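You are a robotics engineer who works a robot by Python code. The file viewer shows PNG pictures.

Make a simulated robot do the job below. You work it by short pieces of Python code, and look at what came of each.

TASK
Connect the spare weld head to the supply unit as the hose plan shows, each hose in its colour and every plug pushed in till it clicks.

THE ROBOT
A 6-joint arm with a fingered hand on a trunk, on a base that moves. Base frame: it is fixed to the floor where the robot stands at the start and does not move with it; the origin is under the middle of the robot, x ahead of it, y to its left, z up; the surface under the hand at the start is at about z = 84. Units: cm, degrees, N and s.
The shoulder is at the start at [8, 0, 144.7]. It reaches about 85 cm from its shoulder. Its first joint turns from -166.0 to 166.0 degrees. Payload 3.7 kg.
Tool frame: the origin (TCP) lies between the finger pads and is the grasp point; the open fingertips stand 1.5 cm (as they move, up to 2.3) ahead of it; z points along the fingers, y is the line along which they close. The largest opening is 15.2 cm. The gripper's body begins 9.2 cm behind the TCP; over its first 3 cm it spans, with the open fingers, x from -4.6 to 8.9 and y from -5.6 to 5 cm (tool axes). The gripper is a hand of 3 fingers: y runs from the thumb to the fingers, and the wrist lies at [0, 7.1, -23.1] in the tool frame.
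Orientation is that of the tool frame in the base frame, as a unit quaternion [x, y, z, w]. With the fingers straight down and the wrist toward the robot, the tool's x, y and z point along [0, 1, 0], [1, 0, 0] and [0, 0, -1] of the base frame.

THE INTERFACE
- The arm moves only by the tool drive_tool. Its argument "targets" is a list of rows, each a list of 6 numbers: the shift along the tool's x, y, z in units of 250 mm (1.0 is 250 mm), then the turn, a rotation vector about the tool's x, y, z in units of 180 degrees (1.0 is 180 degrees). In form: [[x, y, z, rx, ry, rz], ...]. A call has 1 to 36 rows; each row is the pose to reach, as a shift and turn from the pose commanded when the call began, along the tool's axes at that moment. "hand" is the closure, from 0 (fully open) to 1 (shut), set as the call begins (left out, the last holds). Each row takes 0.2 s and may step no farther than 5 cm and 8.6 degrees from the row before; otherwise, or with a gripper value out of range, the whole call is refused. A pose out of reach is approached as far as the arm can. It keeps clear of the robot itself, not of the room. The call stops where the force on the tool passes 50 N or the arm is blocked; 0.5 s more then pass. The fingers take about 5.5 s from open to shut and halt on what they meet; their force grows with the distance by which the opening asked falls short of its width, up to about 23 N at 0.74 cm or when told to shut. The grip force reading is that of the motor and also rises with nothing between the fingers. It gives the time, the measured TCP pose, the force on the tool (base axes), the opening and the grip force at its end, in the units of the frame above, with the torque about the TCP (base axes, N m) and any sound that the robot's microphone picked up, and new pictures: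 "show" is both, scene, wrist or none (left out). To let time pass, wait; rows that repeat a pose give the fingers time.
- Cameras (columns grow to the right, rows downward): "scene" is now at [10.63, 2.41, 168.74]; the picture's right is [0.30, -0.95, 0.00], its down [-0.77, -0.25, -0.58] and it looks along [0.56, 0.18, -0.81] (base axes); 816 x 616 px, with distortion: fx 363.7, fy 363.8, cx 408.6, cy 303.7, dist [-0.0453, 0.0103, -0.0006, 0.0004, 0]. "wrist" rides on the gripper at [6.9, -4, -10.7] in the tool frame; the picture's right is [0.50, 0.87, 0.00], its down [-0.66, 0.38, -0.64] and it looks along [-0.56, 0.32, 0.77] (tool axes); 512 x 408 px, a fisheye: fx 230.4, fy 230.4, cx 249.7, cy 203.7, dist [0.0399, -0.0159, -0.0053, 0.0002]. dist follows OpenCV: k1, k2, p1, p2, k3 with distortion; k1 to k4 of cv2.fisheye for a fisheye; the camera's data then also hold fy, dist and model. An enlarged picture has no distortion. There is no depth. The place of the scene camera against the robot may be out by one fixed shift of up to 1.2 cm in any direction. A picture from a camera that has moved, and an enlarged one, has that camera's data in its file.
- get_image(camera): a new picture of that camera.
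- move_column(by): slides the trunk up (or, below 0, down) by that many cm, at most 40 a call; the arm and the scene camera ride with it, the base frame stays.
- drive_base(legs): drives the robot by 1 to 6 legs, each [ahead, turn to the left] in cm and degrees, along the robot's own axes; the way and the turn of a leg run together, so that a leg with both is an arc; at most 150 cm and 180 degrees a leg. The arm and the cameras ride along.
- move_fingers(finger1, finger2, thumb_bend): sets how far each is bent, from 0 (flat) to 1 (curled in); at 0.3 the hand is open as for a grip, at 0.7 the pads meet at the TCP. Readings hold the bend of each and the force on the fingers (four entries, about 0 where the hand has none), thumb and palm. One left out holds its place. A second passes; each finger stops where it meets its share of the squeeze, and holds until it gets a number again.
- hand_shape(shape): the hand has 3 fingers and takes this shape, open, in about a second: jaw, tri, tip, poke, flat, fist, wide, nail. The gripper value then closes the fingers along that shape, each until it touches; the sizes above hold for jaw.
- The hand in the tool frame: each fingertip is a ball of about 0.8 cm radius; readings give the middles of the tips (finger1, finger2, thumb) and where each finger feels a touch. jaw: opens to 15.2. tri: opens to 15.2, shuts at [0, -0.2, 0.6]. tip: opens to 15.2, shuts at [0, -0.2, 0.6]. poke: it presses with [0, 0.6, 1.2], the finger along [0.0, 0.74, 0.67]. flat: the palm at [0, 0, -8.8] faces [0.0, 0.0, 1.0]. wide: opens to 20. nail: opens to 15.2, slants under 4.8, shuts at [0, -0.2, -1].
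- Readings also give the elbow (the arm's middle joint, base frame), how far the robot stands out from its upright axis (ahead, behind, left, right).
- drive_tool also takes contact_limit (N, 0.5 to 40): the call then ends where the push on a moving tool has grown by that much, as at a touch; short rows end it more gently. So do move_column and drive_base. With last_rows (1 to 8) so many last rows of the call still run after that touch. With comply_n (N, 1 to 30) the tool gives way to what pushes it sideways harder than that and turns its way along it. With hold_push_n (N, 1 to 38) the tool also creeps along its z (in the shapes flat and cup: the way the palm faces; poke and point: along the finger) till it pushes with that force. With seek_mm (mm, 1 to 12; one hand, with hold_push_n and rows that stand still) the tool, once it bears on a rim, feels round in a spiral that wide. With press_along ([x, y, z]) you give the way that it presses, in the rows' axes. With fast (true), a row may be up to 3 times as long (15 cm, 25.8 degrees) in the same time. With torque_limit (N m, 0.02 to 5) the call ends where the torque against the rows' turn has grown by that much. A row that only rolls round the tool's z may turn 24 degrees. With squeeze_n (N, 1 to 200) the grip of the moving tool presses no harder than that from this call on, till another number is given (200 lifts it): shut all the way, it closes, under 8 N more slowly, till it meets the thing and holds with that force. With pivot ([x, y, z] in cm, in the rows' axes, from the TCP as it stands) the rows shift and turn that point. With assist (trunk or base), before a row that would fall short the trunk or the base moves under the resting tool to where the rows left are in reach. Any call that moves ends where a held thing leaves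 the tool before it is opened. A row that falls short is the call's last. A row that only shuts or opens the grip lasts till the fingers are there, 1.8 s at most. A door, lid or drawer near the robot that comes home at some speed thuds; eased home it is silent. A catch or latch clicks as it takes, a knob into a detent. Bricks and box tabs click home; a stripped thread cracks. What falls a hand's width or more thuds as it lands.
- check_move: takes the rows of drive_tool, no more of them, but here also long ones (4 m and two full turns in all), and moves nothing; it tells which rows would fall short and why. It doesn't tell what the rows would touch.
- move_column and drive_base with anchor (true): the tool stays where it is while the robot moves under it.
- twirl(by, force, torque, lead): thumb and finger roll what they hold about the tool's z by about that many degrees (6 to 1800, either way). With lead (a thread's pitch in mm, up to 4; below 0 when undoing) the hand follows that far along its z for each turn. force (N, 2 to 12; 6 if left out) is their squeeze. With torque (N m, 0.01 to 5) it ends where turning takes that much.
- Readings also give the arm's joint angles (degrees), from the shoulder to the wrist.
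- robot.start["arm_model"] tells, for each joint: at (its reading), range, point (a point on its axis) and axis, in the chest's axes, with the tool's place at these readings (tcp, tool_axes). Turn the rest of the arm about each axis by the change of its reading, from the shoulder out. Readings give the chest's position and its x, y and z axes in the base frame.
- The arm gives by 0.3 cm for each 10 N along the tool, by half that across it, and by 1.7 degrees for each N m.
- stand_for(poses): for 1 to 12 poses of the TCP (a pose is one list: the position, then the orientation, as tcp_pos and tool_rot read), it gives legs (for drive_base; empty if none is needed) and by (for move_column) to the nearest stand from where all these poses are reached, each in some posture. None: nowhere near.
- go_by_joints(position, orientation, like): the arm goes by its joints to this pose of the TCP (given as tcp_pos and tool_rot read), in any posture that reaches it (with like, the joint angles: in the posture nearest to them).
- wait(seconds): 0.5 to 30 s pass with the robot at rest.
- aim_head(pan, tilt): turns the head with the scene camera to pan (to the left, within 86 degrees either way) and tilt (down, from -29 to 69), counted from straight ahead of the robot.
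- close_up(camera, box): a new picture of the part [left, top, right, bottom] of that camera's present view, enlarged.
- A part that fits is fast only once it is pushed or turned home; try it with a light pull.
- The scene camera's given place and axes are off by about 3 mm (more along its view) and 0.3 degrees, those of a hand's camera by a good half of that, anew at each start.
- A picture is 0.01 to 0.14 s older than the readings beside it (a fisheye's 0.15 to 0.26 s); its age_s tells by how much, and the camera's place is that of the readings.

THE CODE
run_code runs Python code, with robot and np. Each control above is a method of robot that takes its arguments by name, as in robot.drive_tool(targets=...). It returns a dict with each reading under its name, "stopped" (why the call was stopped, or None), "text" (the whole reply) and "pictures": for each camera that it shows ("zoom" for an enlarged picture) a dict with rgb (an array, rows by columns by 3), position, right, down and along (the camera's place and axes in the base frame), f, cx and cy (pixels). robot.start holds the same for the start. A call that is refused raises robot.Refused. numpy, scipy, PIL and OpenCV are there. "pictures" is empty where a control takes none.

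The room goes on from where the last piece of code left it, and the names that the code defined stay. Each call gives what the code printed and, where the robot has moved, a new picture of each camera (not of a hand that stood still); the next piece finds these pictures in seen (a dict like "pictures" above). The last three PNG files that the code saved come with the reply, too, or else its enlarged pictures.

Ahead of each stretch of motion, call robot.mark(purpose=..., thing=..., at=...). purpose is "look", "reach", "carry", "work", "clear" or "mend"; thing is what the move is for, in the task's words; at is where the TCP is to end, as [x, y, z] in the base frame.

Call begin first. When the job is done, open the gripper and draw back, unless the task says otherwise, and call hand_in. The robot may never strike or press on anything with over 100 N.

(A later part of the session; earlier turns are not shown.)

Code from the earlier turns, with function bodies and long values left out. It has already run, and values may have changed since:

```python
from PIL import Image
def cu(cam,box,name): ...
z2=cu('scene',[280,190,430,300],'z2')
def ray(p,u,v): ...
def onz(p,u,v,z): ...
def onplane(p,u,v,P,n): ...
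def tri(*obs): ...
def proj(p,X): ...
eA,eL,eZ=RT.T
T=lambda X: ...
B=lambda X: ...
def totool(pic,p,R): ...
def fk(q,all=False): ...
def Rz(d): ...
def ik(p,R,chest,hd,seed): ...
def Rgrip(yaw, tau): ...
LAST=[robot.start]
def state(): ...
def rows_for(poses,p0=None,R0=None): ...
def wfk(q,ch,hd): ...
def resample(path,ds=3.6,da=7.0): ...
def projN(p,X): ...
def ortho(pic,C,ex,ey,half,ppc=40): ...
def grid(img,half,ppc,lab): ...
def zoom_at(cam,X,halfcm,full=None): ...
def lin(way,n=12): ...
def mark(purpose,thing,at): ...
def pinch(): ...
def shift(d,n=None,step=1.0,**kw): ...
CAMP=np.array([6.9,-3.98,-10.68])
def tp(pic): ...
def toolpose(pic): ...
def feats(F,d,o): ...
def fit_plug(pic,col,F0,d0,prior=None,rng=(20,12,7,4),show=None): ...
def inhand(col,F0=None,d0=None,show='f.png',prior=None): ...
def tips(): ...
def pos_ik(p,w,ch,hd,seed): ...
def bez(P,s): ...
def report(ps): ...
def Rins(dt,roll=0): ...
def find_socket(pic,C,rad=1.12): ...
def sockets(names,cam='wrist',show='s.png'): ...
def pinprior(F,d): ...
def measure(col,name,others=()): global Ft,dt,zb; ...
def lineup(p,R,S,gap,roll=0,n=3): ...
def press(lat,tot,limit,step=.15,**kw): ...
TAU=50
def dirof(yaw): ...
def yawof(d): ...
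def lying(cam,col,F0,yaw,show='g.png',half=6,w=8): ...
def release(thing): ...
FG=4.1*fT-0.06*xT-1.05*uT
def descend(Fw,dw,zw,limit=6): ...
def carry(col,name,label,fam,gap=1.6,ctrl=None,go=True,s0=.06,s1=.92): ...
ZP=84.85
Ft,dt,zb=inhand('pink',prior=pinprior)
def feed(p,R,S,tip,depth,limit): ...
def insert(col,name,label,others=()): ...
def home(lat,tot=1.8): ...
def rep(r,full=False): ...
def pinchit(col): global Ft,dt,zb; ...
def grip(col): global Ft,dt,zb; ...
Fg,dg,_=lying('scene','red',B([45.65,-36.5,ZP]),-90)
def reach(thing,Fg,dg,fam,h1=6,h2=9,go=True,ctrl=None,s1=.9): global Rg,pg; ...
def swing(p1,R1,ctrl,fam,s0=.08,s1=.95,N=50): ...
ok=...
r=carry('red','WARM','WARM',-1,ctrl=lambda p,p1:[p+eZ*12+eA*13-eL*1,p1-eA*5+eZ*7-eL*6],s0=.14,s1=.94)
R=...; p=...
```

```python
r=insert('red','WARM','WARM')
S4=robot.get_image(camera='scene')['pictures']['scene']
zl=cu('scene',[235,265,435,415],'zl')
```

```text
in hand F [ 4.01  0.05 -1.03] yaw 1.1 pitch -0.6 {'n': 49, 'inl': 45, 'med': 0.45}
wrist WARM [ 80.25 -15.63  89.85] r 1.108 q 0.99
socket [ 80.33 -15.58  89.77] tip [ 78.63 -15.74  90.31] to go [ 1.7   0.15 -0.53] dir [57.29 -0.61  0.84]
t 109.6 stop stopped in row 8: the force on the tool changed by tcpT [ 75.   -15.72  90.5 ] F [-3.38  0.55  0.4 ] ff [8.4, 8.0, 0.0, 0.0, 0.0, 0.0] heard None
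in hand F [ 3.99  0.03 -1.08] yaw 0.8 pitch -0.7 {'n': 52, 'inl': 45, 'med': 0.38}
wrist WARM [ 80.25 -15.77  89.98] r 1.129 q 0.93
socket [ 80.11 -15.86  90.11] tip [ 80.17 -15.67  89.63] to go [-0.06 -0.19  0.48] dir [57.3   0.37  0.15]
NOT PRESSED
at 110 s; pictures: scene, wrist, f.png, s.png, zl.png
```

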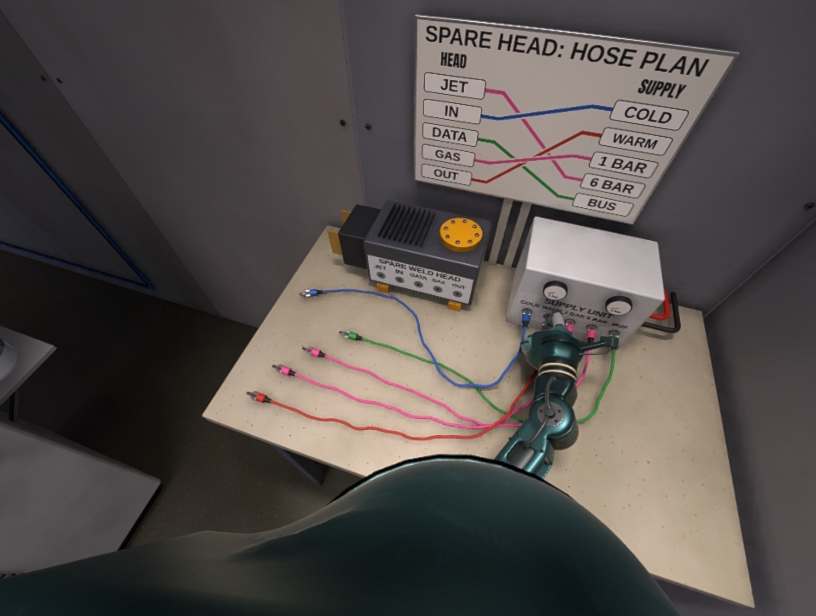

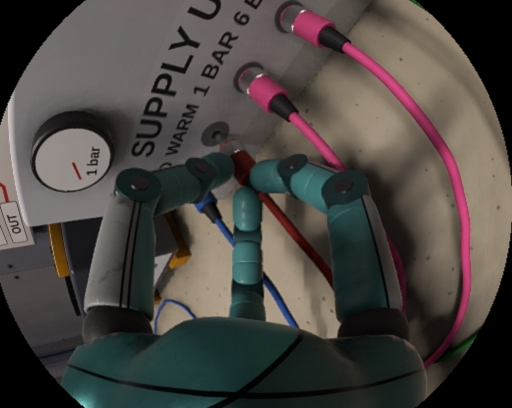

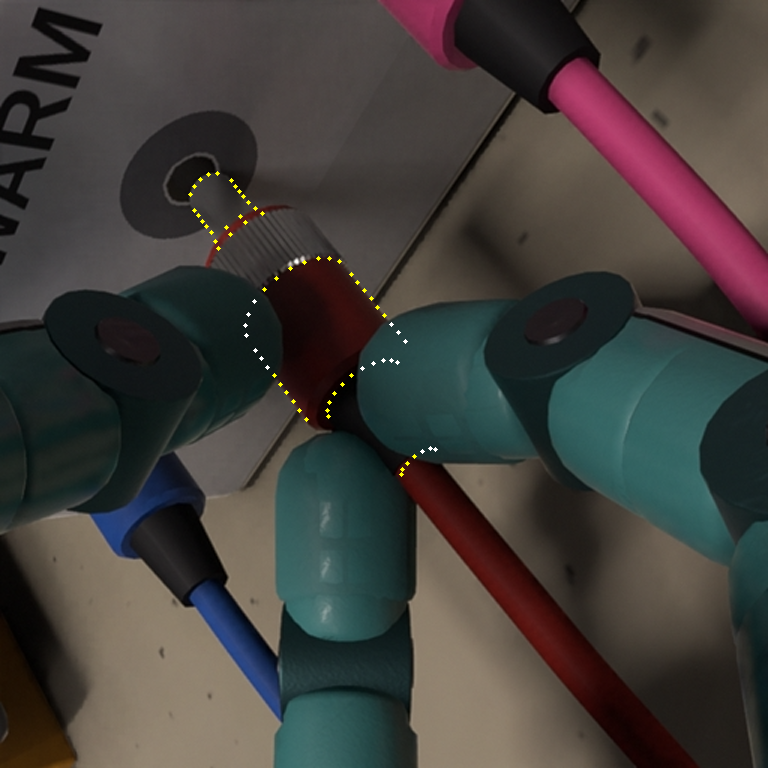

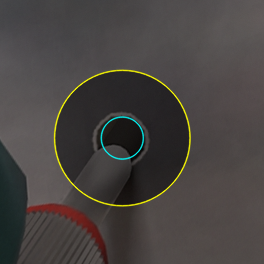

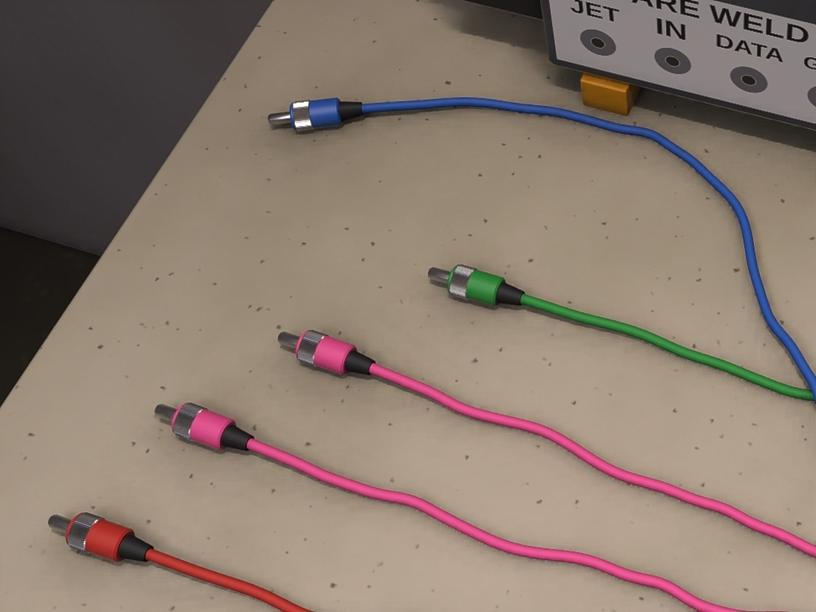

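```python
def finish(col,name,d0,others=()):
    p,R,S,tip=measure(col,name,others);e=T(S-tip);dd=T(R@dt)
    if e[0]<-.25 and np.hypot(e[1],e[2])<.25 and np.hypot(dd[1],dd[2])<.1:
        ch=T(R@(dt-d0))*3;r=home(eL*ch[1]+eZ*ch[2],1.4+e[0]+.85)
        measure(col,name,others);return r
    print('NOT PRESSED')
def refeed(col,name,others=()):
    p,R,S,tip=measure(col,name,others);d0=dt.copy();v=tip-zb['position'];e=S-tip;lat=e-v*(e@eA)/(v@eA);print('lat',T(lat))
    ps=[(p-eA*.3,R),(p-eA*.4+lat*.6,R),(p-eA*.35+lat,R)]+[(p+eA*x+lat,R) for x in(-.2,0,.2,.4,.6)]
    rep(robot.drive_tool(targets=rows_for(ps[:3],p,R)))
    rep(robot.drive_tool(targets=rows_for(ps[3:],*ps[2]),contact_limit=4))
    return finish(col,name,d0,others)
r=refeed('red','WARM')
```

```text
in hand F [ 3.99  0.03 -1.08] yaw 0.8 pitch -0.8 {'n': 52, 'inl': 45, 'med': 0.36}
wrist WARM [ 80.25 -15.77  89.98] r 1.129 q 0.92
socket [ 80.11 -15.86  90.11] tip [ 80.17 -15.67  89.63] to go [-0.06 -0.19  0.48] dir [57.3   0.37  0.07]
lat [ 0.   -0.15  0.42]
t 110.4 stop  tcpT [ 74.59 -15.98  91.07] F [0.39 0.62 0.2 ] ff [7.8, 7.8, 0.0, 0.0, 0.0, 0.1] heard None
t 112.1 stop stopped in row 5: the force on the tool changed by tcpT [ 75.26 -15.95  91.12] F [-2.66  0.14 -1.2 ] ff [8.1, 8.0, 0.0, 0.1, 0.0, 0.0] heard None
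in hand F [ 3.99  0.01 -1.16] yaw 0.5 pitch -2.0 {'n': 47, 'inl': 35, 'med': 0.47}
wrist WARM [ 80.25 -15.95  90.06] r 1.118 q 0.70
socket [ 80.22 -15.97  90.09] tip [ 80.76 -15.89  89.94] to go [-0.54 -0.08  0.15] dir [57.29  0.4  -1.05]
t 114.2 stop  tcpT [ 76.29 -15.87  91.14] F [-14.66   0.04  -0.9 ] ff [12.0, 11.4, 0.1, 0.0, 0.0, 0.1] heard snap
HEARD snap push -14.7
t 115.3 stop  tcpT [ 76.28 -15.97  91.12] F [3.19 1.69 0.1 ] ff [6.8, 8.6, 0.1, 0.0, 0.0, 0.0] heard None
PULL [ 3.25  1.09 -0.42]
in hand F [ 4.05 -0.01 -1.13] yaw 0.2 pitch -1.7 {'n': 35, 'inl': 34, 'med': 0.29}
wrist WARM [ 80.25 -15.92  89.97] r 1.128 q 0.56
socket [ 80.14 -16.    90.09] tip [ 81.7  -15.86  89.85] to go [-1.55 -0.14  0.24] dir [57.29  0.66 -0.66]
at 115 s; pictures: scene, wrist, f.png, s.png
```

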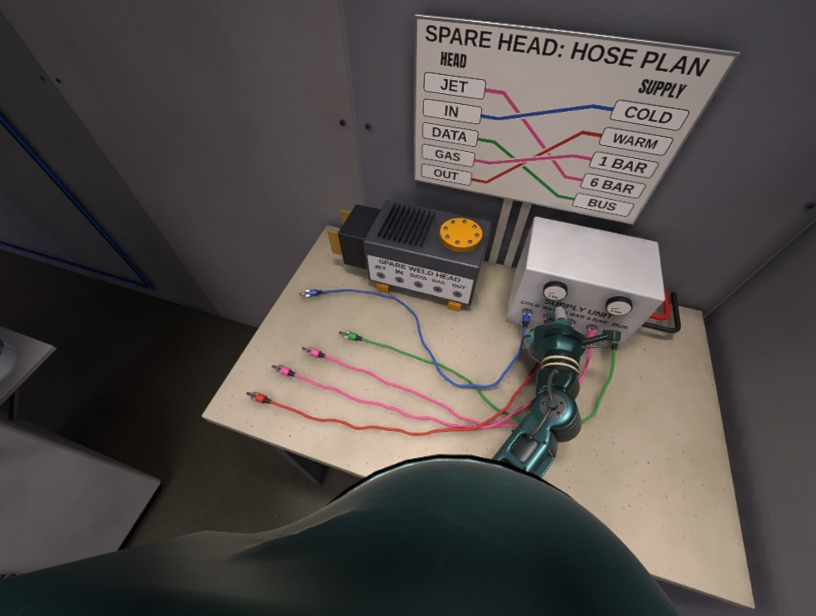

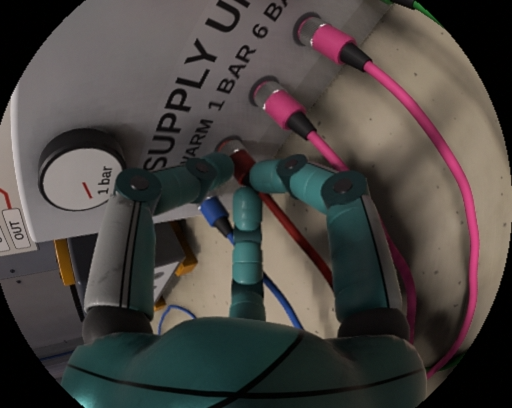

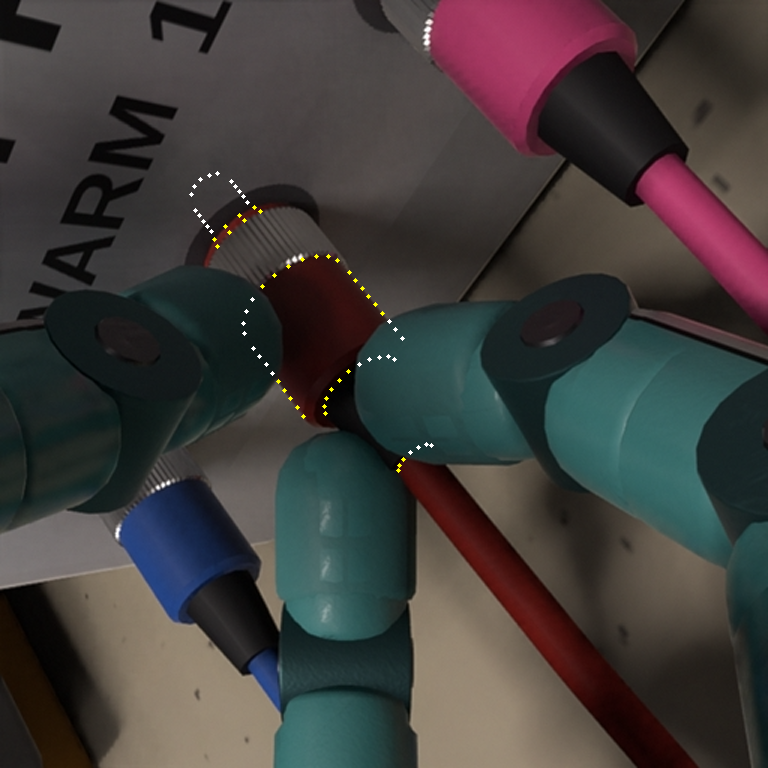

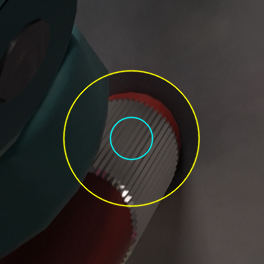

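```python
LP={}
for n,col,a,b in[('blue','blue',(270,120),(361,108)),('green','green',(430,273),(522,298)),('p1','pink',(280,338),(373,368)),('p2','pink',(156,410),(250,442)),('red','red',(50,520),(150,553))]:
    t=onz(zl,*a,ZP);e=onz(zl,*b,ZP);d=(t-e)/np.linalg.norm(t-e)
    LP[n]=lying('scene',col,t-1.3*d,yawof(d),show=None)[:2]
Fb,db=LP['blue'];Cb=Fb-1.5*db
p,R,q,ch,hd=state()
for yw,C in((yawof(db)-90,Cb),(-10,B([69.2,35.8,ZP]))):
    Rv=Rgrip(yw,0);qq,e=ik(C+eZ*.7,Rv,ch,16,[-40,40,0,50,-15,-50,-155]);print(yw,np.round(qq),e,T(C+Rv@CAMP))
# nose of the weld head
print([T(onplane(z2,u,v,B([a,0,0]),eA)) for a in(81,82) for u,v in[(73,287),(118,421)]])
```

```text
scene blue F [72.71 40.02 84.84] yaw 116.9 pitch 0.6 {'n': 70, 'inl': 48, 'med': 0.57}
scene green F [65.17 26.24 84.83] yaw 89.2 pitch -0.7 {'n': 70, 'inl': 45, 'med': 0.59}
scene pink F [58.9  32.32 84.84] yaw 87.6 pitch -0.6 {'n': 70, 'inl': 56, 'med': 0.46}
scene pink F [53.05 36.46 84.84] yaw 86.8 pitch -0.9 {'n': 70, 'inl': 54, 'med': 0.46}
scene red F [46.06 38.4  84.85] yaw 88.9 pitch -1.3 {'n': 70, 'inl': 49, 'med': 0.53}
26.93138142987226 [ -43.   54.    0.   31.  -14.  -48. -158.] 4.699924539719124e-14 [80.06 34.34 95.5 ]
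-10 [ -48.   46.    0.   49.  -35.  -74. -119.] 2.6198766543397002e-14 [71.92 28.31 95.53]
[array([81.  , 32.74, 99.13]), array([81.  , 32.9 , 89.12]), array([82.  , 33.21, 98.14]), array([82.  , 33.38, 87.99])]
at 115 s; pictures: 283_zoom.png, 285_zoom.png, 287_zoom.png
```

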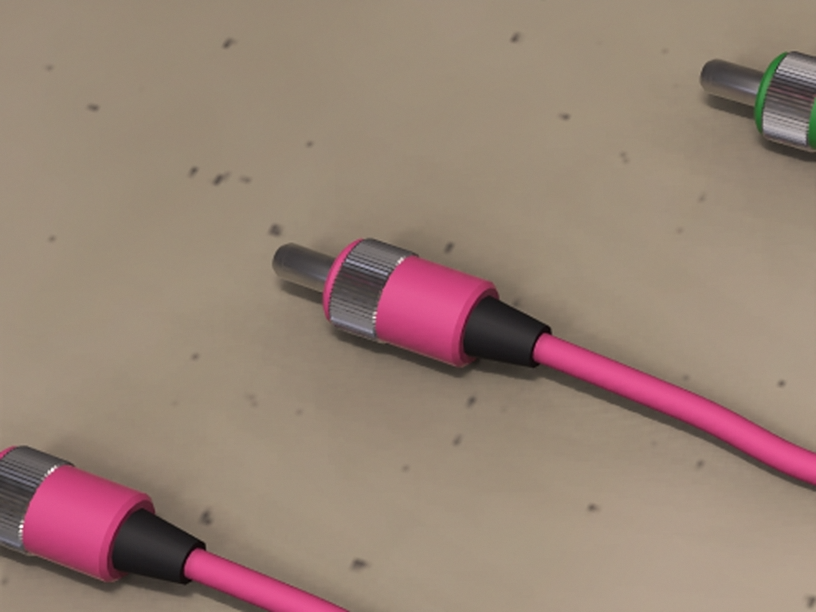

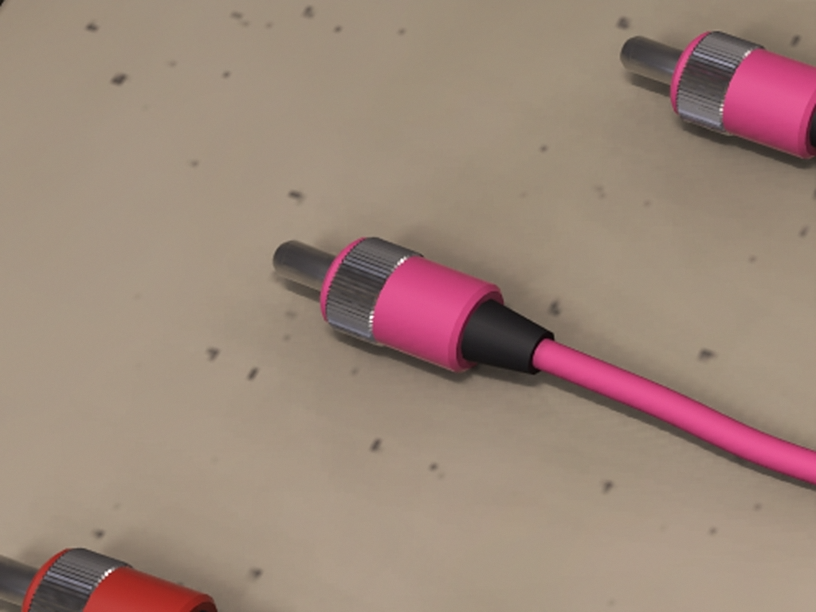

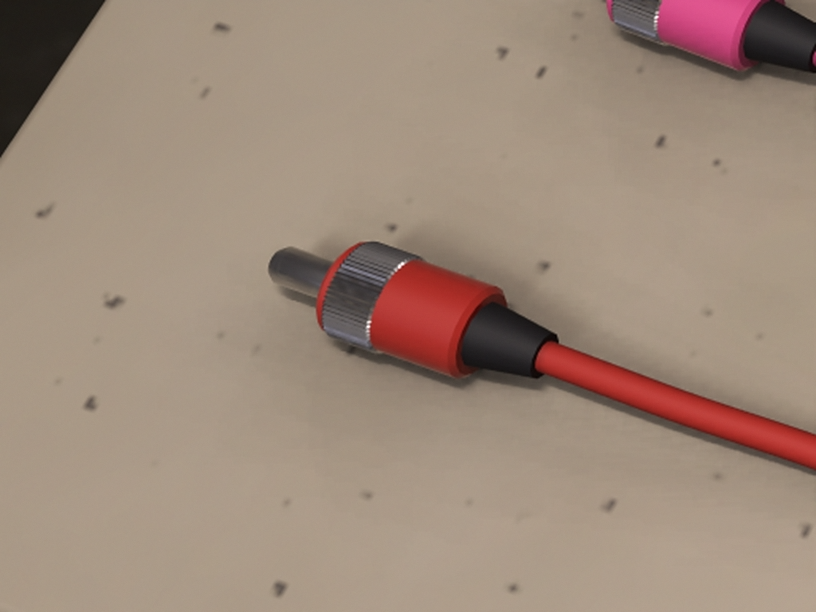

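```python
release('red hose plug in WARM')
def heading(): return np.degrees(np.arctan2(LAST[0]['chest axes'][0][1],LAST[0]['chest axes'][0][0]))
def wpath(P,R1,seed,wfun=None,s1=.92,N=80):
    p,R,q,ch,_=state();hd=heading();P=[p]+list(P);ss=np.linspace(0,1,N+1);s1=ss[np.argmin(abs(ss-s1))]
    qa,ea=ik(p,R,ch,hd,q) if abs(q[5])>12 else (q,0)
    qb,eb=ik(bez(P,s1),R1,ch,hd,seed);path=[(p,R)];qq=qa;qs=[]
    for s in ss[1:]:
        x=bez(P,s)
        if s>=s1: path.append((x,R1));continue
        u=s/s1;w=wfun(qa[4:],qb[4:],u) if wfun else qa[4:]+(qb[4:]-qa[4:])*u
        qq=pos_ik(x,w,ch,hd,qq);path.append(wfk(qq,ch,hd)[:2]);qs.append(qq)
    print('q',np.round(qa),round(ea,2),'->',np.round(qb),round(eb,2),'min elbow z %.1f'%min(wfk(k,ch,hd)[2][3][2] for k in qs),'min j2 %.0f'%min(k[1] for k in qs))
    return path
def report(ps,k=1):
    for p,R in ps[::k]: print(T(p),'wrist',T(p+R@[0,7.1,-23.1]),'cam',T(p+R@CAMP),'z',T(R[:,2]))
Rv=Rgrip(4,0);pv=Cb-eA*1.0+B([.15,0,0]);pv[2]=85.7;ph=pv+eZ*2.5;p=state()[0]
def wf(a,b,u):
    v=np.clip((u-.35)/.65,0,1);v=.5*v+.5*v*v*(3-2*v);return a+(b-a)*np.array([v,min(1,u*1.25),v])
ps=resample(wpath([p-eA*3+eZ*4+eL*14,ph+eZ*9-eA*5-eL*3,ph],Rv,[-45,40,0,50,-30,-60,-135],wf),ds=4.2,da=7.5);report(ps)
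print(robot.check_move(targets=rows_for(ps))['text'])
```

```text
t 116.8 stop  tcpT [ 75.12 -15.88  93.86] F [-0.15 -0.16 -0.6 ] ff [0.0, 0.0, 0.0, 0.1, 0.0, 0.1] heard None
q [  27.    1.    0.  110. -122.   34.  -53.] 0.0 -> [ -46.   50.    0.   50.  -27.  -70. -136.] 0.0 min elbow z 96.7 min j2 -13
[ 74.69 -13.74  94.4 ] wrist [ 51.83 -13.6  102.23] cam [ 68.32 -20.68 103.82] z [ 0.81 -0.   -0.59]
[73.97 -9.77 95.12] wrist [ 50.59  -9.44 101.23] cam [ 66.81 -16.84 103.85] z [ 0.85 -0.   -0.53]
[73.32 -5.75 95.61] wrist [ 49.62  -5.74 100.37] cam [ 65.72 -13.11 103.71] z [ 0.88  0.02 -0.48]
[72.73 -1.71 95.94] wrist [48.84 -2.32 99.54] cam [ 64.91  -9.46 103.45] z [ 0.9   0.05 -0.43]
[72.19  2.35 96.13] wrist [48.2   0.97 98.71] cam [ 64.3   -5.84 103.07] z [ 0.92  0.09 -0.39]
[71.7   6.42 96.2 ] wrist [47.7   4.35 98.1 ] cam [ 63.86  -2.25 102.58] z [ 0.92  0.13 -0.36]
[71.27 10.5  96.15] wrist [47.31  8.   98.  ] cam [ 63.57   1.39 102.08] z [ 0.92  0.16 -0.36]
[70.91 14.57 95.97] wrist [47.03 11.97 98.62] cam [ 63.42   5.15 101.68] z [ 0.9   0.18 -0.39]
[70.61 18.65 95.65] wrist [ 47.    16.17 100.16] cam [ 63.48   9.01 101.47] z [ 0.87  0.19 -0.45]
[70.42 22.36 95.21] wrist [ 47.48  20.04 102.45] cam [ 63.87  12.61 101.51] z [ 0.82  0.2  -0.55]
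[70.33 25.28 94.75] wrist [ 48.47  23.03 104.81] cam [ 64.55  15.5  101.72] z [ 0.74  0.2  -0.64]
[70.32 27.67 94.27] wrist [ 49.92  25.47 107.04] cam [ 65.49  17.95 101.99] z [ 0.65  0.19 -0.73]
[70.36 29.67 93.78] wrist [ 51.73  27.59 109.05] cam [ 66.65  20.09 102.27] z [ 0.55  0.18 -0.81]
[70.46 31.61 93.21] wrist [ 53.65  29.07 110.38] cam [ 68.21  22.16 102.33] z [ 0.46  0.18 -0.87]
[70.63 33.49 92.51] wrist [ 55.67  30.31 111.22] cam [ 70.    24.28 102.12] z [ 0.36  0.18 -0.91]
[70.89 35.15 91.73] wrist [ 57.95  31.77 111.85] cam [ 71.84  26.39 101.72] z [ 0.26  0.16 -0.95]
[71.21 36.49 90.89] wrist [ 60.47  33.52 112.34] cam [ 73.67  28.4  101.19] z [ 0.16  0.12 -0.98]
[71.48 37.24 90.29] wrist [ 62.98  35.56 112.85] cam [ 75.22  30.02 100.84] z [ 0.06  0.05 -1.  ]
[71.85 37.97 89.5 ] wrist [ 64.77  37.48 112.6 ] cam [ 76.3   31.37 100.18] z [ 0.  0. -1.]
[72.54 38.68 88.2 ] wrist [ 65.45  38.19 111.3 ] cam [76.99 32.08 98.88] z [ 0.  0. -1.]
every row is in reach
fingertips at the last pose, as now bent (base frame): [[58.9, 55.3, 87.7], [57.7, 58.5, 87.7], [61.1, 57.9, 87.7]]
at 117 s; pictures: scene, wrist
```

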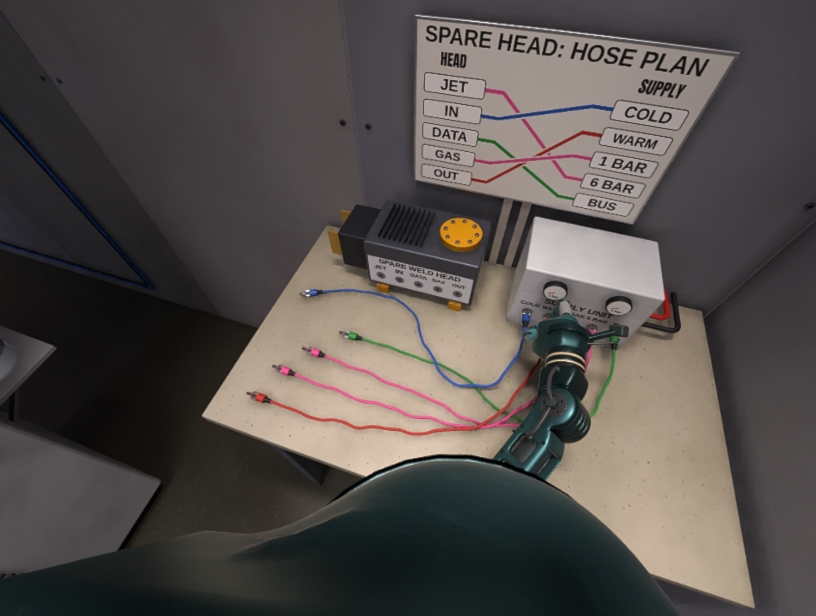

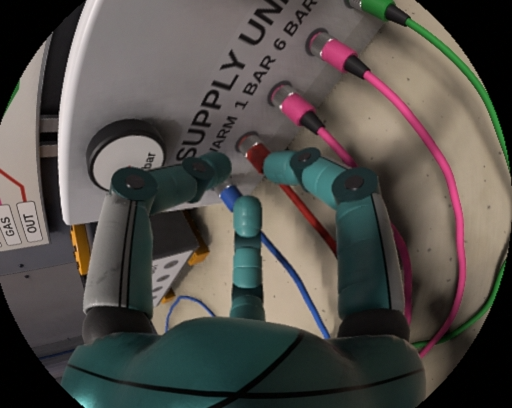

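```python
ps=resample(wpath([p-eA*5+eZ*4+eL*12,ph+eZ*9-eA*4-eL*3,ph],Rv,[-45,40,0,50,-30,-60,-135],wf),ds=4.0,da=7.5)
c=robot.check_move(targets=rows_for(ps))['text'];print(c)
if c.startswith('every'):
    mark('reach','blue hose, left plug',pv)
    r=rep(robot.drive_tool(targets=rows_for(ps),hand=0.63));print('out of reach' in r['text'],r['joint angles'])
    if 'out of reach' not in r['text']:
        Fw,dw,zw=lying('wrist','blue',Fb,yawof(db),half=5);p,R=toolpose(zw)
        print([R.T@(Fw+s*dw-p) for s in(1.3,-1.5,-4.3)],r['fingertips'])
        zs=zoom_at('scene',p+eZ*7,16);Image.fromarray(zs['rgb']).save('zs.png')
```

```text
q [  27.    1.    0.  110. -122.   34.  -53.] 0.0 -> [ -46.   51.    0.   49.  -27.  -70. -136.] 0.0 min elbow z 96.7 min j2 -14
every row is in reach
fingertips at the last pose, as now bent (base frame): [[58.9, 55.3, 87.7], [57.7, 58.5, 87.7], [61.1, 57.9, 87.7]]
t 121.9 stop  tcpT [72.65 38.63 88.32] F [ 0.27  0.23 -0.5 ] ff [0.1, 0.0, 0.0, 0.1, 0.0, 0.0] heard None
False [-46.4, 56.0, 0.0, 34.1, -29.4, -61.8, -130.1]
wrist blue F [73.59 40.36 84.61] yaw 115.9 pitch 0.2 {'n': 66, 'inl': 63, 'med': 0.34}
[array([-2.87, -0.52,  3.74]), array([-0.28, -1.57,  3.75]), array([ 2.32, -2.62,  3.76])] [[3.15, 1.83, 0.66], [-3.23, 1.81, 0.61], [0.03, -3.65, 0.62]]
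at 122 s; pictures: scene, wrist, g.png, zs.png
```

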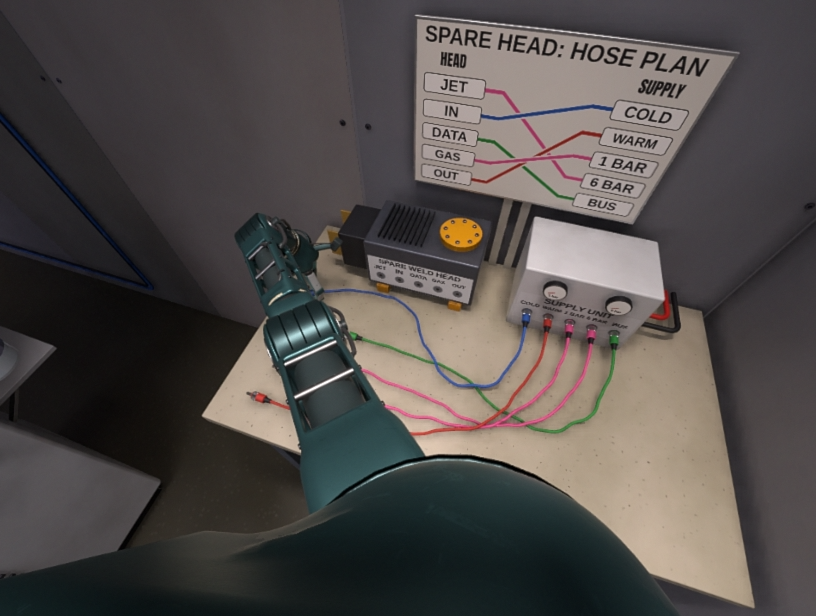

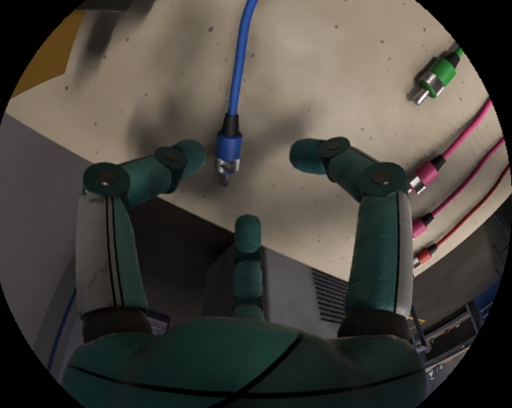

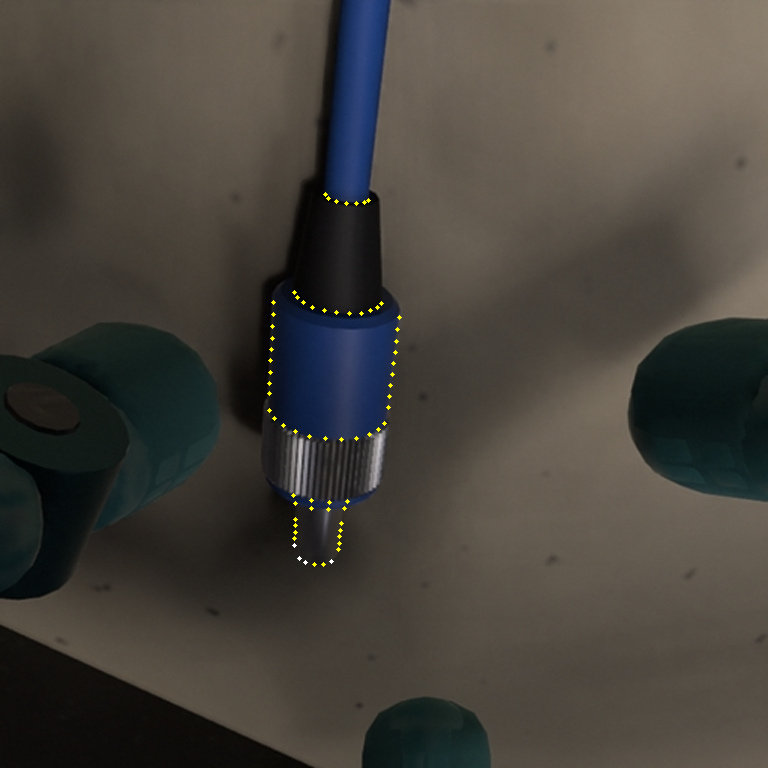

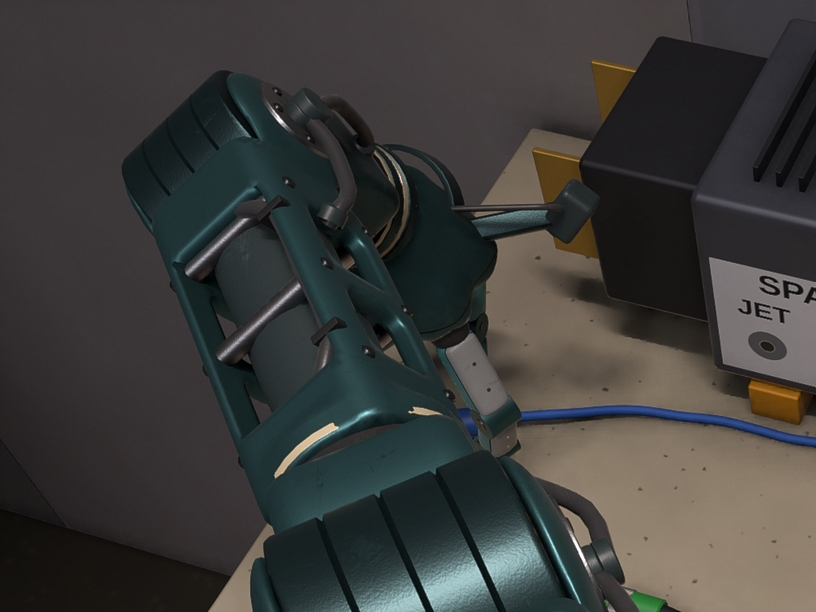

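```python
p,R=state()[:2];dh=eA*.25+eL*.1
ps=[(p+dh*min(1,z)-eZ*z,R) for z in(.5,1,1.5,1.9,2.2,2.45,2.65)]
c=robot.check_move(targets=rows_for(ps))['text'];print(c)
if c.startswith('every'):
    r=rep(robot.drive_tool(targets=rows_for(ps),contact_limit=4));print(r['joint angles'],r.get('touch'))
    Fw,dw,zw=lying('wrist','blue',Fw,yawof(dw),half=5);p,R=toolpose(zw)
    print([R.T@(Fw+s*dw-p) for s in(1.3,-1.5,-4.3)],r['fingertips'])
```

```text
every row is in reach
fingertips at the last pose, as now bent (base frame): [[58.8, 53.7, 85.1], [56.7, 59.8, 85.1], [62.8, 58.6, 85.1]]
t 123.9 stop  tcpT [72.81 38.64 85.71] F [0.44 0.08 0.4 ] ff [0.0, 0.1, 0.0, 0.0, 0.0, 0.0] heard None
[-46.3, 62.9, 0.0, 13.3, -34.5, -49.8, -121.2] None
wrist blue F [73.62 40.31 84.59] yaw 115.9 pitch 0.3 {'n': 69, 'inl': 65, 'med': 0.38}
[array([-2.8 , -0.35,  1.22]), array([-0.21, -1.39,  1.23]), array([ 2.39, -2.44,  1.25])] [[3.15, 1.83, 0.66], [-3.23, 1.81, 0.61], [0.03, -3.65, 0.62]]
at 124 s; pictures: scene, wrist, g.png
```

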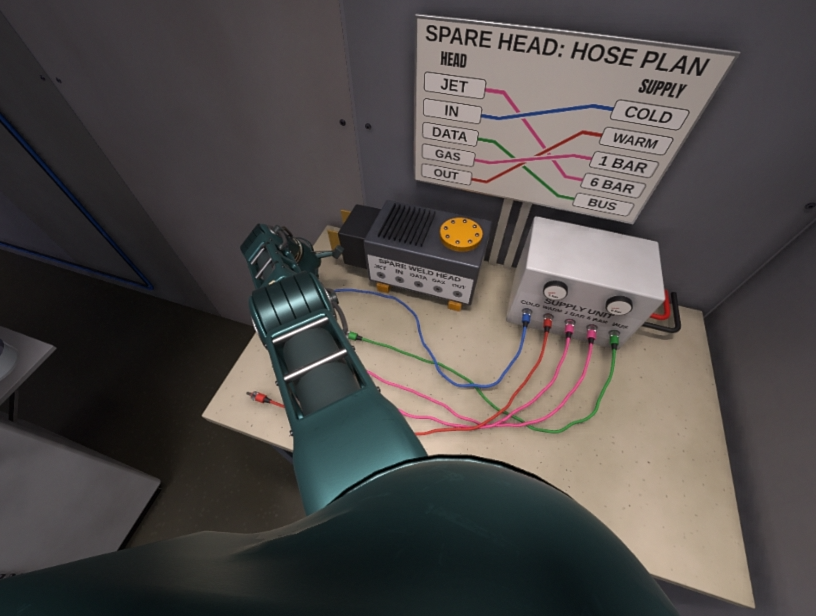

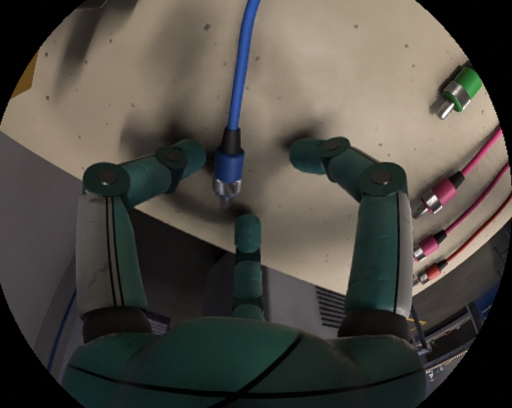

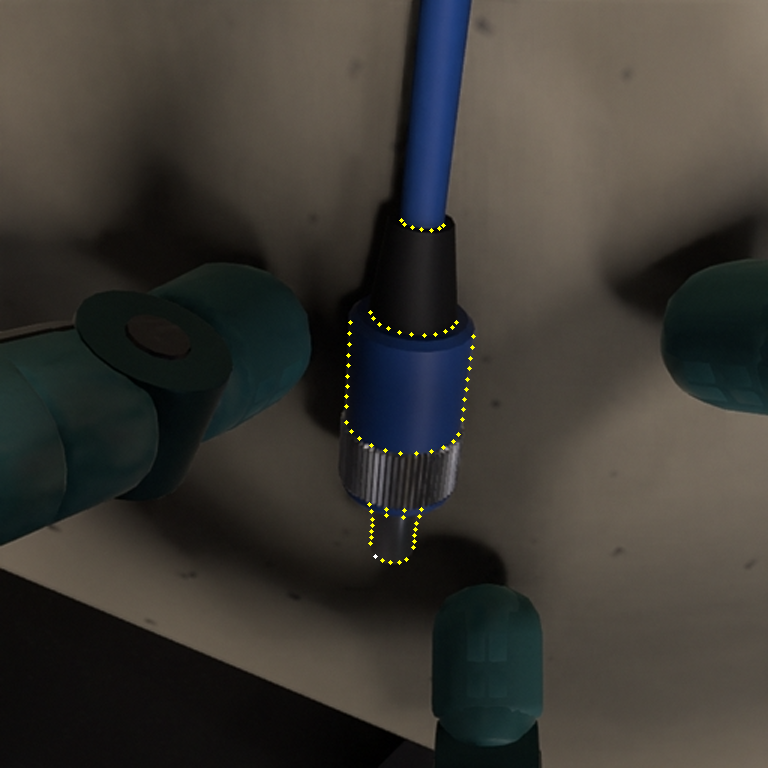

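```python
p,R=state()[:2];pe=B([70.3,38.4,0]);pe[2]=p[2]-.28;Re=Rgrip(-12,0)
ps=[(p-eZ*.28*min(1,s*2)-eA*.3*s,R) for s in np.linspace(0,1,7)[1:]]
ps+=resample(lin([ps[-1],(pe,Re)]),ds=.5,da=3.5)
mark('carry','blue hose, left plug: turn it clear of the weld head',pe)
r=rep(robot.drive_tool(targets=rows_for(ps),hand=0.83,contact_limit=10));print(r['fingertips'],r.get('touch'))
p,R=state()[:2]
Fw,dw,zw=lying('wrist','blue',p+R@np.array([-1.5,-.4,.8]),80,half=5)
```

```text
t 126.8 stop  tcpT [70.48 38.52 85.53] F [ 0.04 -0.22  0.8 ] ff [0.6, 0.9, 0.0, 0.0, 1.6, 0.1] heard None
[[1.61, 0.89, 0.46], [-1.59, 0.84, 0.54], [-0.03, -2.0, 0.51]] [[1.47, 0.18, 0.42], [-1.29, 0.45, 0.61], [0.18, -1.29, 0.59]]
wrist blue F [71.07 39.51 84.78] yaw 87.2 pitch -0.0 {'n': 62, 'inl': 53, 'med': 0.47}
at 127 s; pictures: scene, wrist, g.png
```

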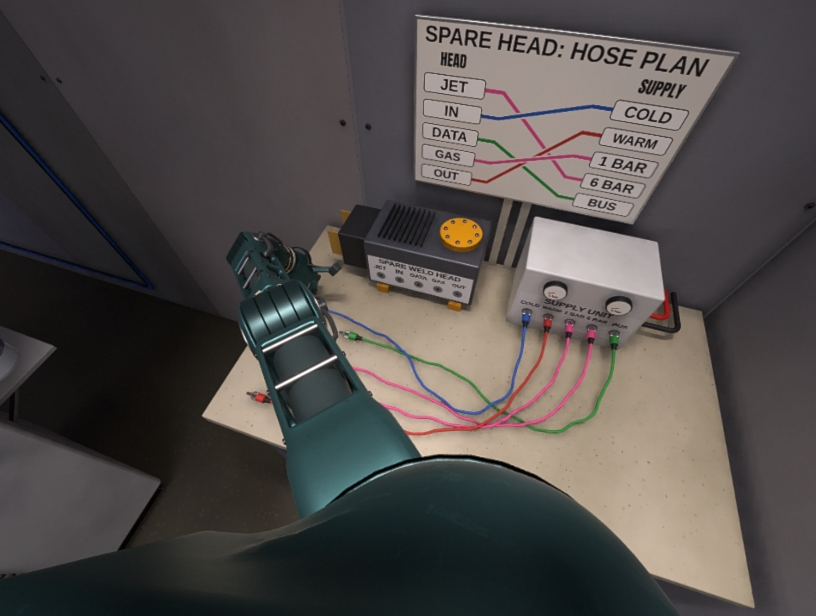

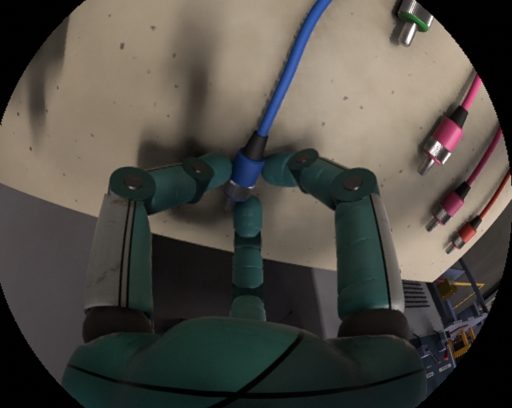

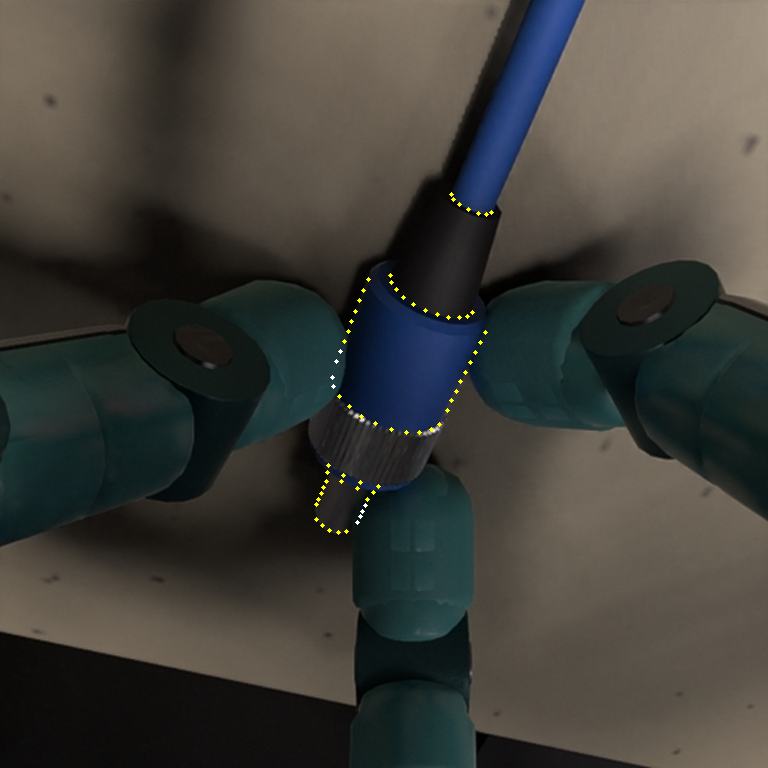

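```python
p,R=state()[:2];pe=p+eZ*3.5-eA*.4
mark('clear','blue hose, left plug',pe)
r=rep(robot.drive_tool(targets=rows_for([(p,R),(p+eZ*.05,R),(p+eZ*.3,R),(p+eZ*1.5,R),(pe,R)]),hand=0.74))
Fw,dw,zw=lying('wrist','blue',Fw,yawof(dw),half=5)
Fg,dg=Fw,Fw*0+dirof(yawof(dw));Rg=Rgrip(yawof(dg),TAU);pg=np.r_[Fg[:2],ZP]-Rg@FG;ph=pg+eZ*2.4;p=state()[0]
def wf2(a,b,u): 
    v=.6*u+.4*u*u*(3-2*u);w=a+(b-a)*v;w[1]-=32*np.sin(np.pi*v);return w
path=wpath([p+eZ*9-eA*9-eL*6,ph+eZ*10-eA*12-eL*5,ph],Rg,[-15,30,0,50,95,-65,85],wf2,s1=.95,N=120)
ps=resample(path,ds=4,da=11.5);print(len(ps));report(ps)
print(robot.check_move(targets=rows_for(ps))['text'])
```

```text
t 129.0 stop  tcpT [69.83 38.56 88.92] F [-1.3   0.17  0.5 ] ff [0.1, 0.0, 0.1, 0.1, 0.1, 0.0] heard None
wrist blue F [70.98 39.84 85.15] yaw 85.1 pitch 1.2 {'n': 67, 'inl': 58, 'med': 0.33}
q [ -50.   54.    0.   40.  -35.  -75. -115.] 0.0 -> [-21.  24.   0.  69.  89. -64.  93.] 0.0 min elbow z 114.5 min j2 55
29
[69.26 38.17 89.49] wrist [ 64.35  40.49 113.04] cam [ 72.14  30.66 100.11] z [-0.08 -0.02 -1.  ]
[68.14 37.42 90.59] wrist [ 66.32  40.08 114.55] cam [ 70.92  29.35 100.82] z [-0.19  0.01 -0.98]
[67.18 36.77 91.52] wrist [ 67.87  39.   115.57] cam [ 69.33  28.04 101.35] z [-0.27  0.08 -0.96]
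[67.08 36.91 91.6 ] wrist [ 69.2   37.67 115.66] cam [ 67.98  27.41 100.9 ] z [-0.29  0.18 -0.94]
[67.04 37.1  91.6 ] wrist [ 70.37  36.34 115.53] cam [ 66.58  27.18 100.49] z [-0.3   0.27 -0.92]
[67.04 37.28 91.57] wrist [ 71.39  35.05 115.24] cam [ 65.17  27.31 100.2 ] z [-0.29  0.35 -0.89]
[67.07 37.48 91.49] wrist [ 72.24  33.83 114.82] cam [ 63.85  27.8  100.06] z [-0.26  0.43 -0.87]
[67.14 37.67 91.38] wrist [ 72.94  32.7  114.31] cam [ 62.68  28.61 100.07] z [-0.23  0.48 -0.84]
[67.23 37.87 91.24] wrist [ 73.51  31.66 113.73] cam [ 61.75  29.7  100.22] z [-0.19  0.53 -0.83]
[67.35 38.06 91.06] wrist [ 73.95  30.72 113.11] cam [ 61.11  31.01 100.48] z [-0.15  0.56 -0.82]
[67.51 38.25 90.84] wrist [ 74.3   29.87 112.47] cam [ 60.81  32.48 100.81] z [-0.11  0.57 -0.81]
[67.71 38.43 90.59] wrist [ 74.55  29.1  111.81] cam [ 60.88  34.04 101.16] z [-0.07  0.58 -0.81]
[67.93 38.59 90.31] wrist [ 74.74  28.39 111.13] cam [ 61.34  35.6  101.49] z [-0.03  0.57 -0.82]
[68.19 38.74 90.01] wrist [ 74.89  27.71 110.45] cam [ 62.17  37.09 101.79] z [ 0.    0.56 -0.83]
[68.46 38.85 89.71] wrist [ 75.    27.05 109.76] cam [ 63.36  38.41 102.01] z [ 0.02  0.54 -0.84]
[68.73 38.92 89.41] wrist [ 75.09  26.37 109.06] cam [ 64.86  39.49 102.14] z [ 0.03  0.52 -0.85]
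[69.01 38.94 89.12] wrist [ 75.18  25.67 108.35] cam [ 66.63  40.27 102.16] z [ 0.03  0.5  -0.86]
[69.27 38.92 88.86] wrist [ 75.27  24.91 107.61] cam [ 68.59  40.68 102.04] z [ 0.02  0.49 -0.87]
[69.53 38.84 88.62] wrist [ 75.35  24.08 106.85] cam [ 70.67  40.72 101.76] z [-0.01  0.47 -0.88]
[69.78 38.71 88.4 ] wrist [ 75.43  23.18 106.04] cam [ 72.8   40.36 101.27] z [-0.04  0.47 -0.88]
[70.03 38.53 88.2 ] wrist [ 75.48  22.2  105.17] cam [ 74.88  39.61 100.57] z [-0.08  0.48 -0.87]
[70.28 38.31 88.02] wrist [ 75.49  21.15 104.22] cam [76.83 38.52 99.62] z [-0.13  0.5  -0.86]
[70.55 38.05 87.85] wrist [ 75.45  20.04 103.2 ] cam [78.59 37.12 98.43] z [-0.17  0.53 -0.83]
[70.84 37.73 87.68] wrist [ 75.34  18.86 102.09] cam [80.09 35.48 97.  ] z [-0.21  0.56 -0.8 ]
[71.18 37.37 87.51] wrist [ 75.13  17.64 100.89] cam [81.29 33.64 95.34] z [-0.25  0.61 -0.75]
[70.64 36.6  88.11] wrist [ 72.62  15.88 100.39] cam [79.95 31.85 96.37] z [-0.16  0.67 -0.72]
[69.65 35.67 89.08] wrist [69.21 14.02 99.8 ] cam [77.27 30.07 98.46] z [-0.02  0.73 -0.69]
[69.53 35.27 89.27] wrist [67.64 13.09 98.68] cam [75.93 29.08 99.18] z [ 0.07  0.76 -0.64]
[70.69 35.75 88.3 ] wrist [68.8  13.57 97.71] cam [77.09 29.56 98.21] z [ 0.07  0.76 -0.64]
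would fall short: row 17 (row 17: the arm is stretched; short by 0.5 cm and 349.0 degrees; another posture of the arm reaches the last pose; with assist the robot looks for a place from which the rows are in reach)
fingertips at the last pose, as now bent (base frame): [[60.7, 53.9, 86.8], [56.0, 53.0, 86.8], [57.9, 56.1, 90.1]]
at 129 s; pictures: scene, wrist, g.png
```

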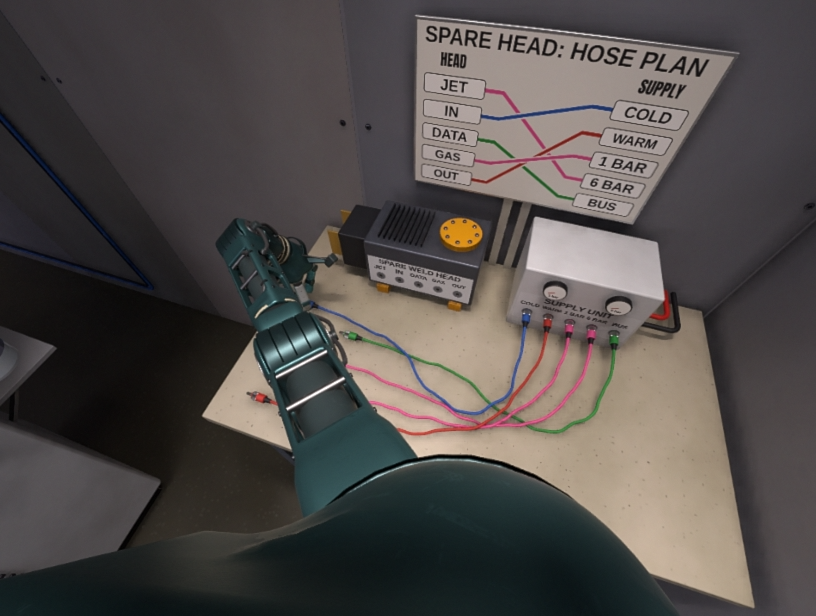

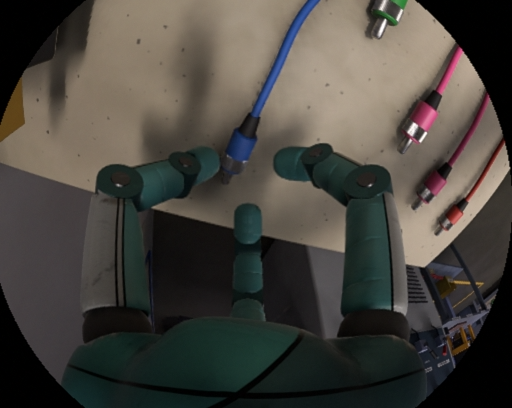

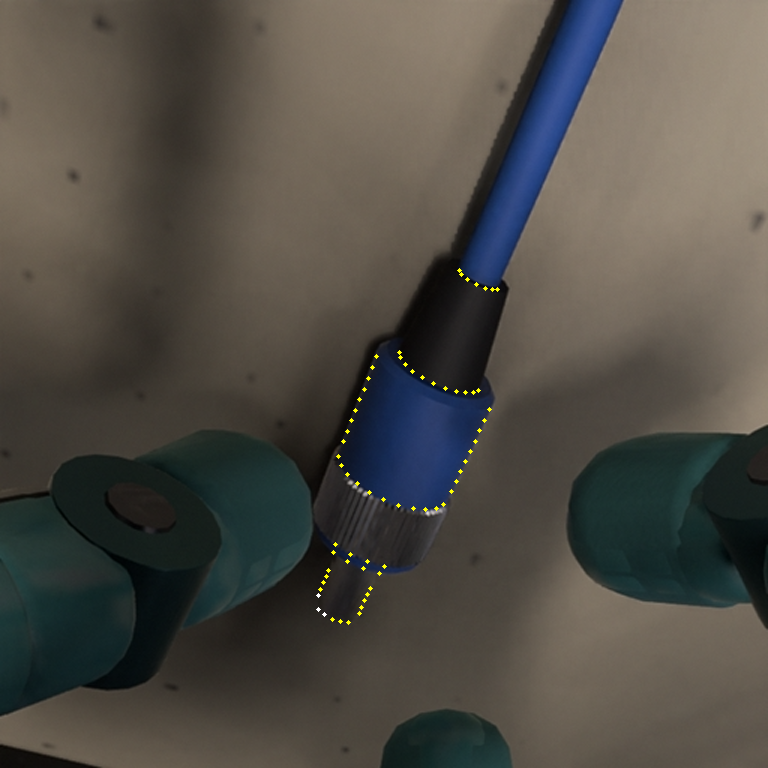

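```python
def wf2(a,b,u): 
    v=.5*u+.5*u*u*(3-2*u);w=a+(b-a)*v;w[1]-=8*np.sin(np.pi*v);return w
path=wpath([p+eZ*7-eA*10-eL*5,ph+eZ*9-eA*13-eL*1,ph],Rg,[-15,30,0,50,95,-65,85],wf2,s1=.93,N=120)
ps=resample(path,ds=4,da=11.5);print(len(ps));report(ps,2)
print(robot.check_move(targets=rows_for(ps))['text'])
```

```text
q [ -50.   54.    0.   40.  -35.  -75. -115.] 0.0 -> [-22.  23.   0.  71.  88. -63.  95.] 0.0 min elbow z 114.6 min j2 56
30
[69.13 38.21 89.41] wrist [ 64.36  40.71 112.97] cam [ 72.2   30.85 100.08] z [-0.09 -0.03 -1.  ]
[67.83 38.26 89.95] wrist [ 67.49  38.79 114.11] cam [69.79 28.9  99.22] z [-0.23  0.14 -0.96]
[68.35 39.8  88.88] wrist [ 69.41  36.19 112.75] cam [67.32 28.86 96.43] z [-0.22  0.38 -0.9 ]
[68.92 41.23 87.86] wrist [ 70.44  34.07 110.89] cam [64.59 30.37 94.26] z [-0.13  0.55 -0.82]
[69.46 42.48 86.95] wrist [ 70.73  32.58 108.97] cam [62.19 33.17 93.11] z [-0.01  0.66 -0.75]
[69.93 43.46 86.22] wrist [ 70.56  31.72 107.33] cam [60.71 36.74 93.1 ] z [ 0.12  0.69 -0.71]
[70.26 44.09 85.72] wrist [ 70.29  31.26 106.19] cam [60.58 40.41 94.09] z [ 0.23  0.66 -0.72]
[70.45 44.3  85.48] wrist [ 70.23  30.87 105.57] cam [61.95 43.48 95.71] z [ 0.29  0.59 -0.75]
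[70.5  44.07 85.5 ] wrist [ 70.57  30.21 105.3 ] cam [64.73 45.34 97.44] z [ 0.29  0.51 -0.81]
[70.45 43.44 85.75] wrist [ 71.34  28.98 105.1 ] cam [68.51 45.61 98.75] z [ 0.21  0.45 -0.87]
[70.37 42.43 86.16] wrist [ 72.42  27.   104.64] cam [72.72 44.16 99.16] z [ 0.09  0.44 -0.9 ]
[70.35 41.09 86.65] wrist [ 73.55  24.21 103.65] cam [76.71 41.14 98.36] z [-0.06  0.47 -0.88]
[70.52 39.35 87.15] wrist [ 74.42  20.64 101.95] cam [79.9  36.84 96.28] z [-0.21  0.55 -0.81]
[69.89 37.16 88.34] wrist [ 71.46  16.36 100.55] cam [78.96 32.31 96.81] z [-0.14  0.67 -0.72]
[69.38 35.65 89.21] wrist [67.49 13.47 98.62] cam [75.78 29.46 99.12] z [ 0.07  0.76 -0.64]
would fall short: row 17 (row 17: the arm is stretched; short by 0.1 cm and 349.0 degrees; another posture of the arm reaches the last pose; with assist the robot looks for a place from which the rows are in reach)
fingertips at the last pose, as now bent (base frame): [[60.7, 53.9, 86.8], [56.0, 53.0, 86.8], [57.9, 56.1, 90.1]]
at 129 s; pictures: scene, wrist
```

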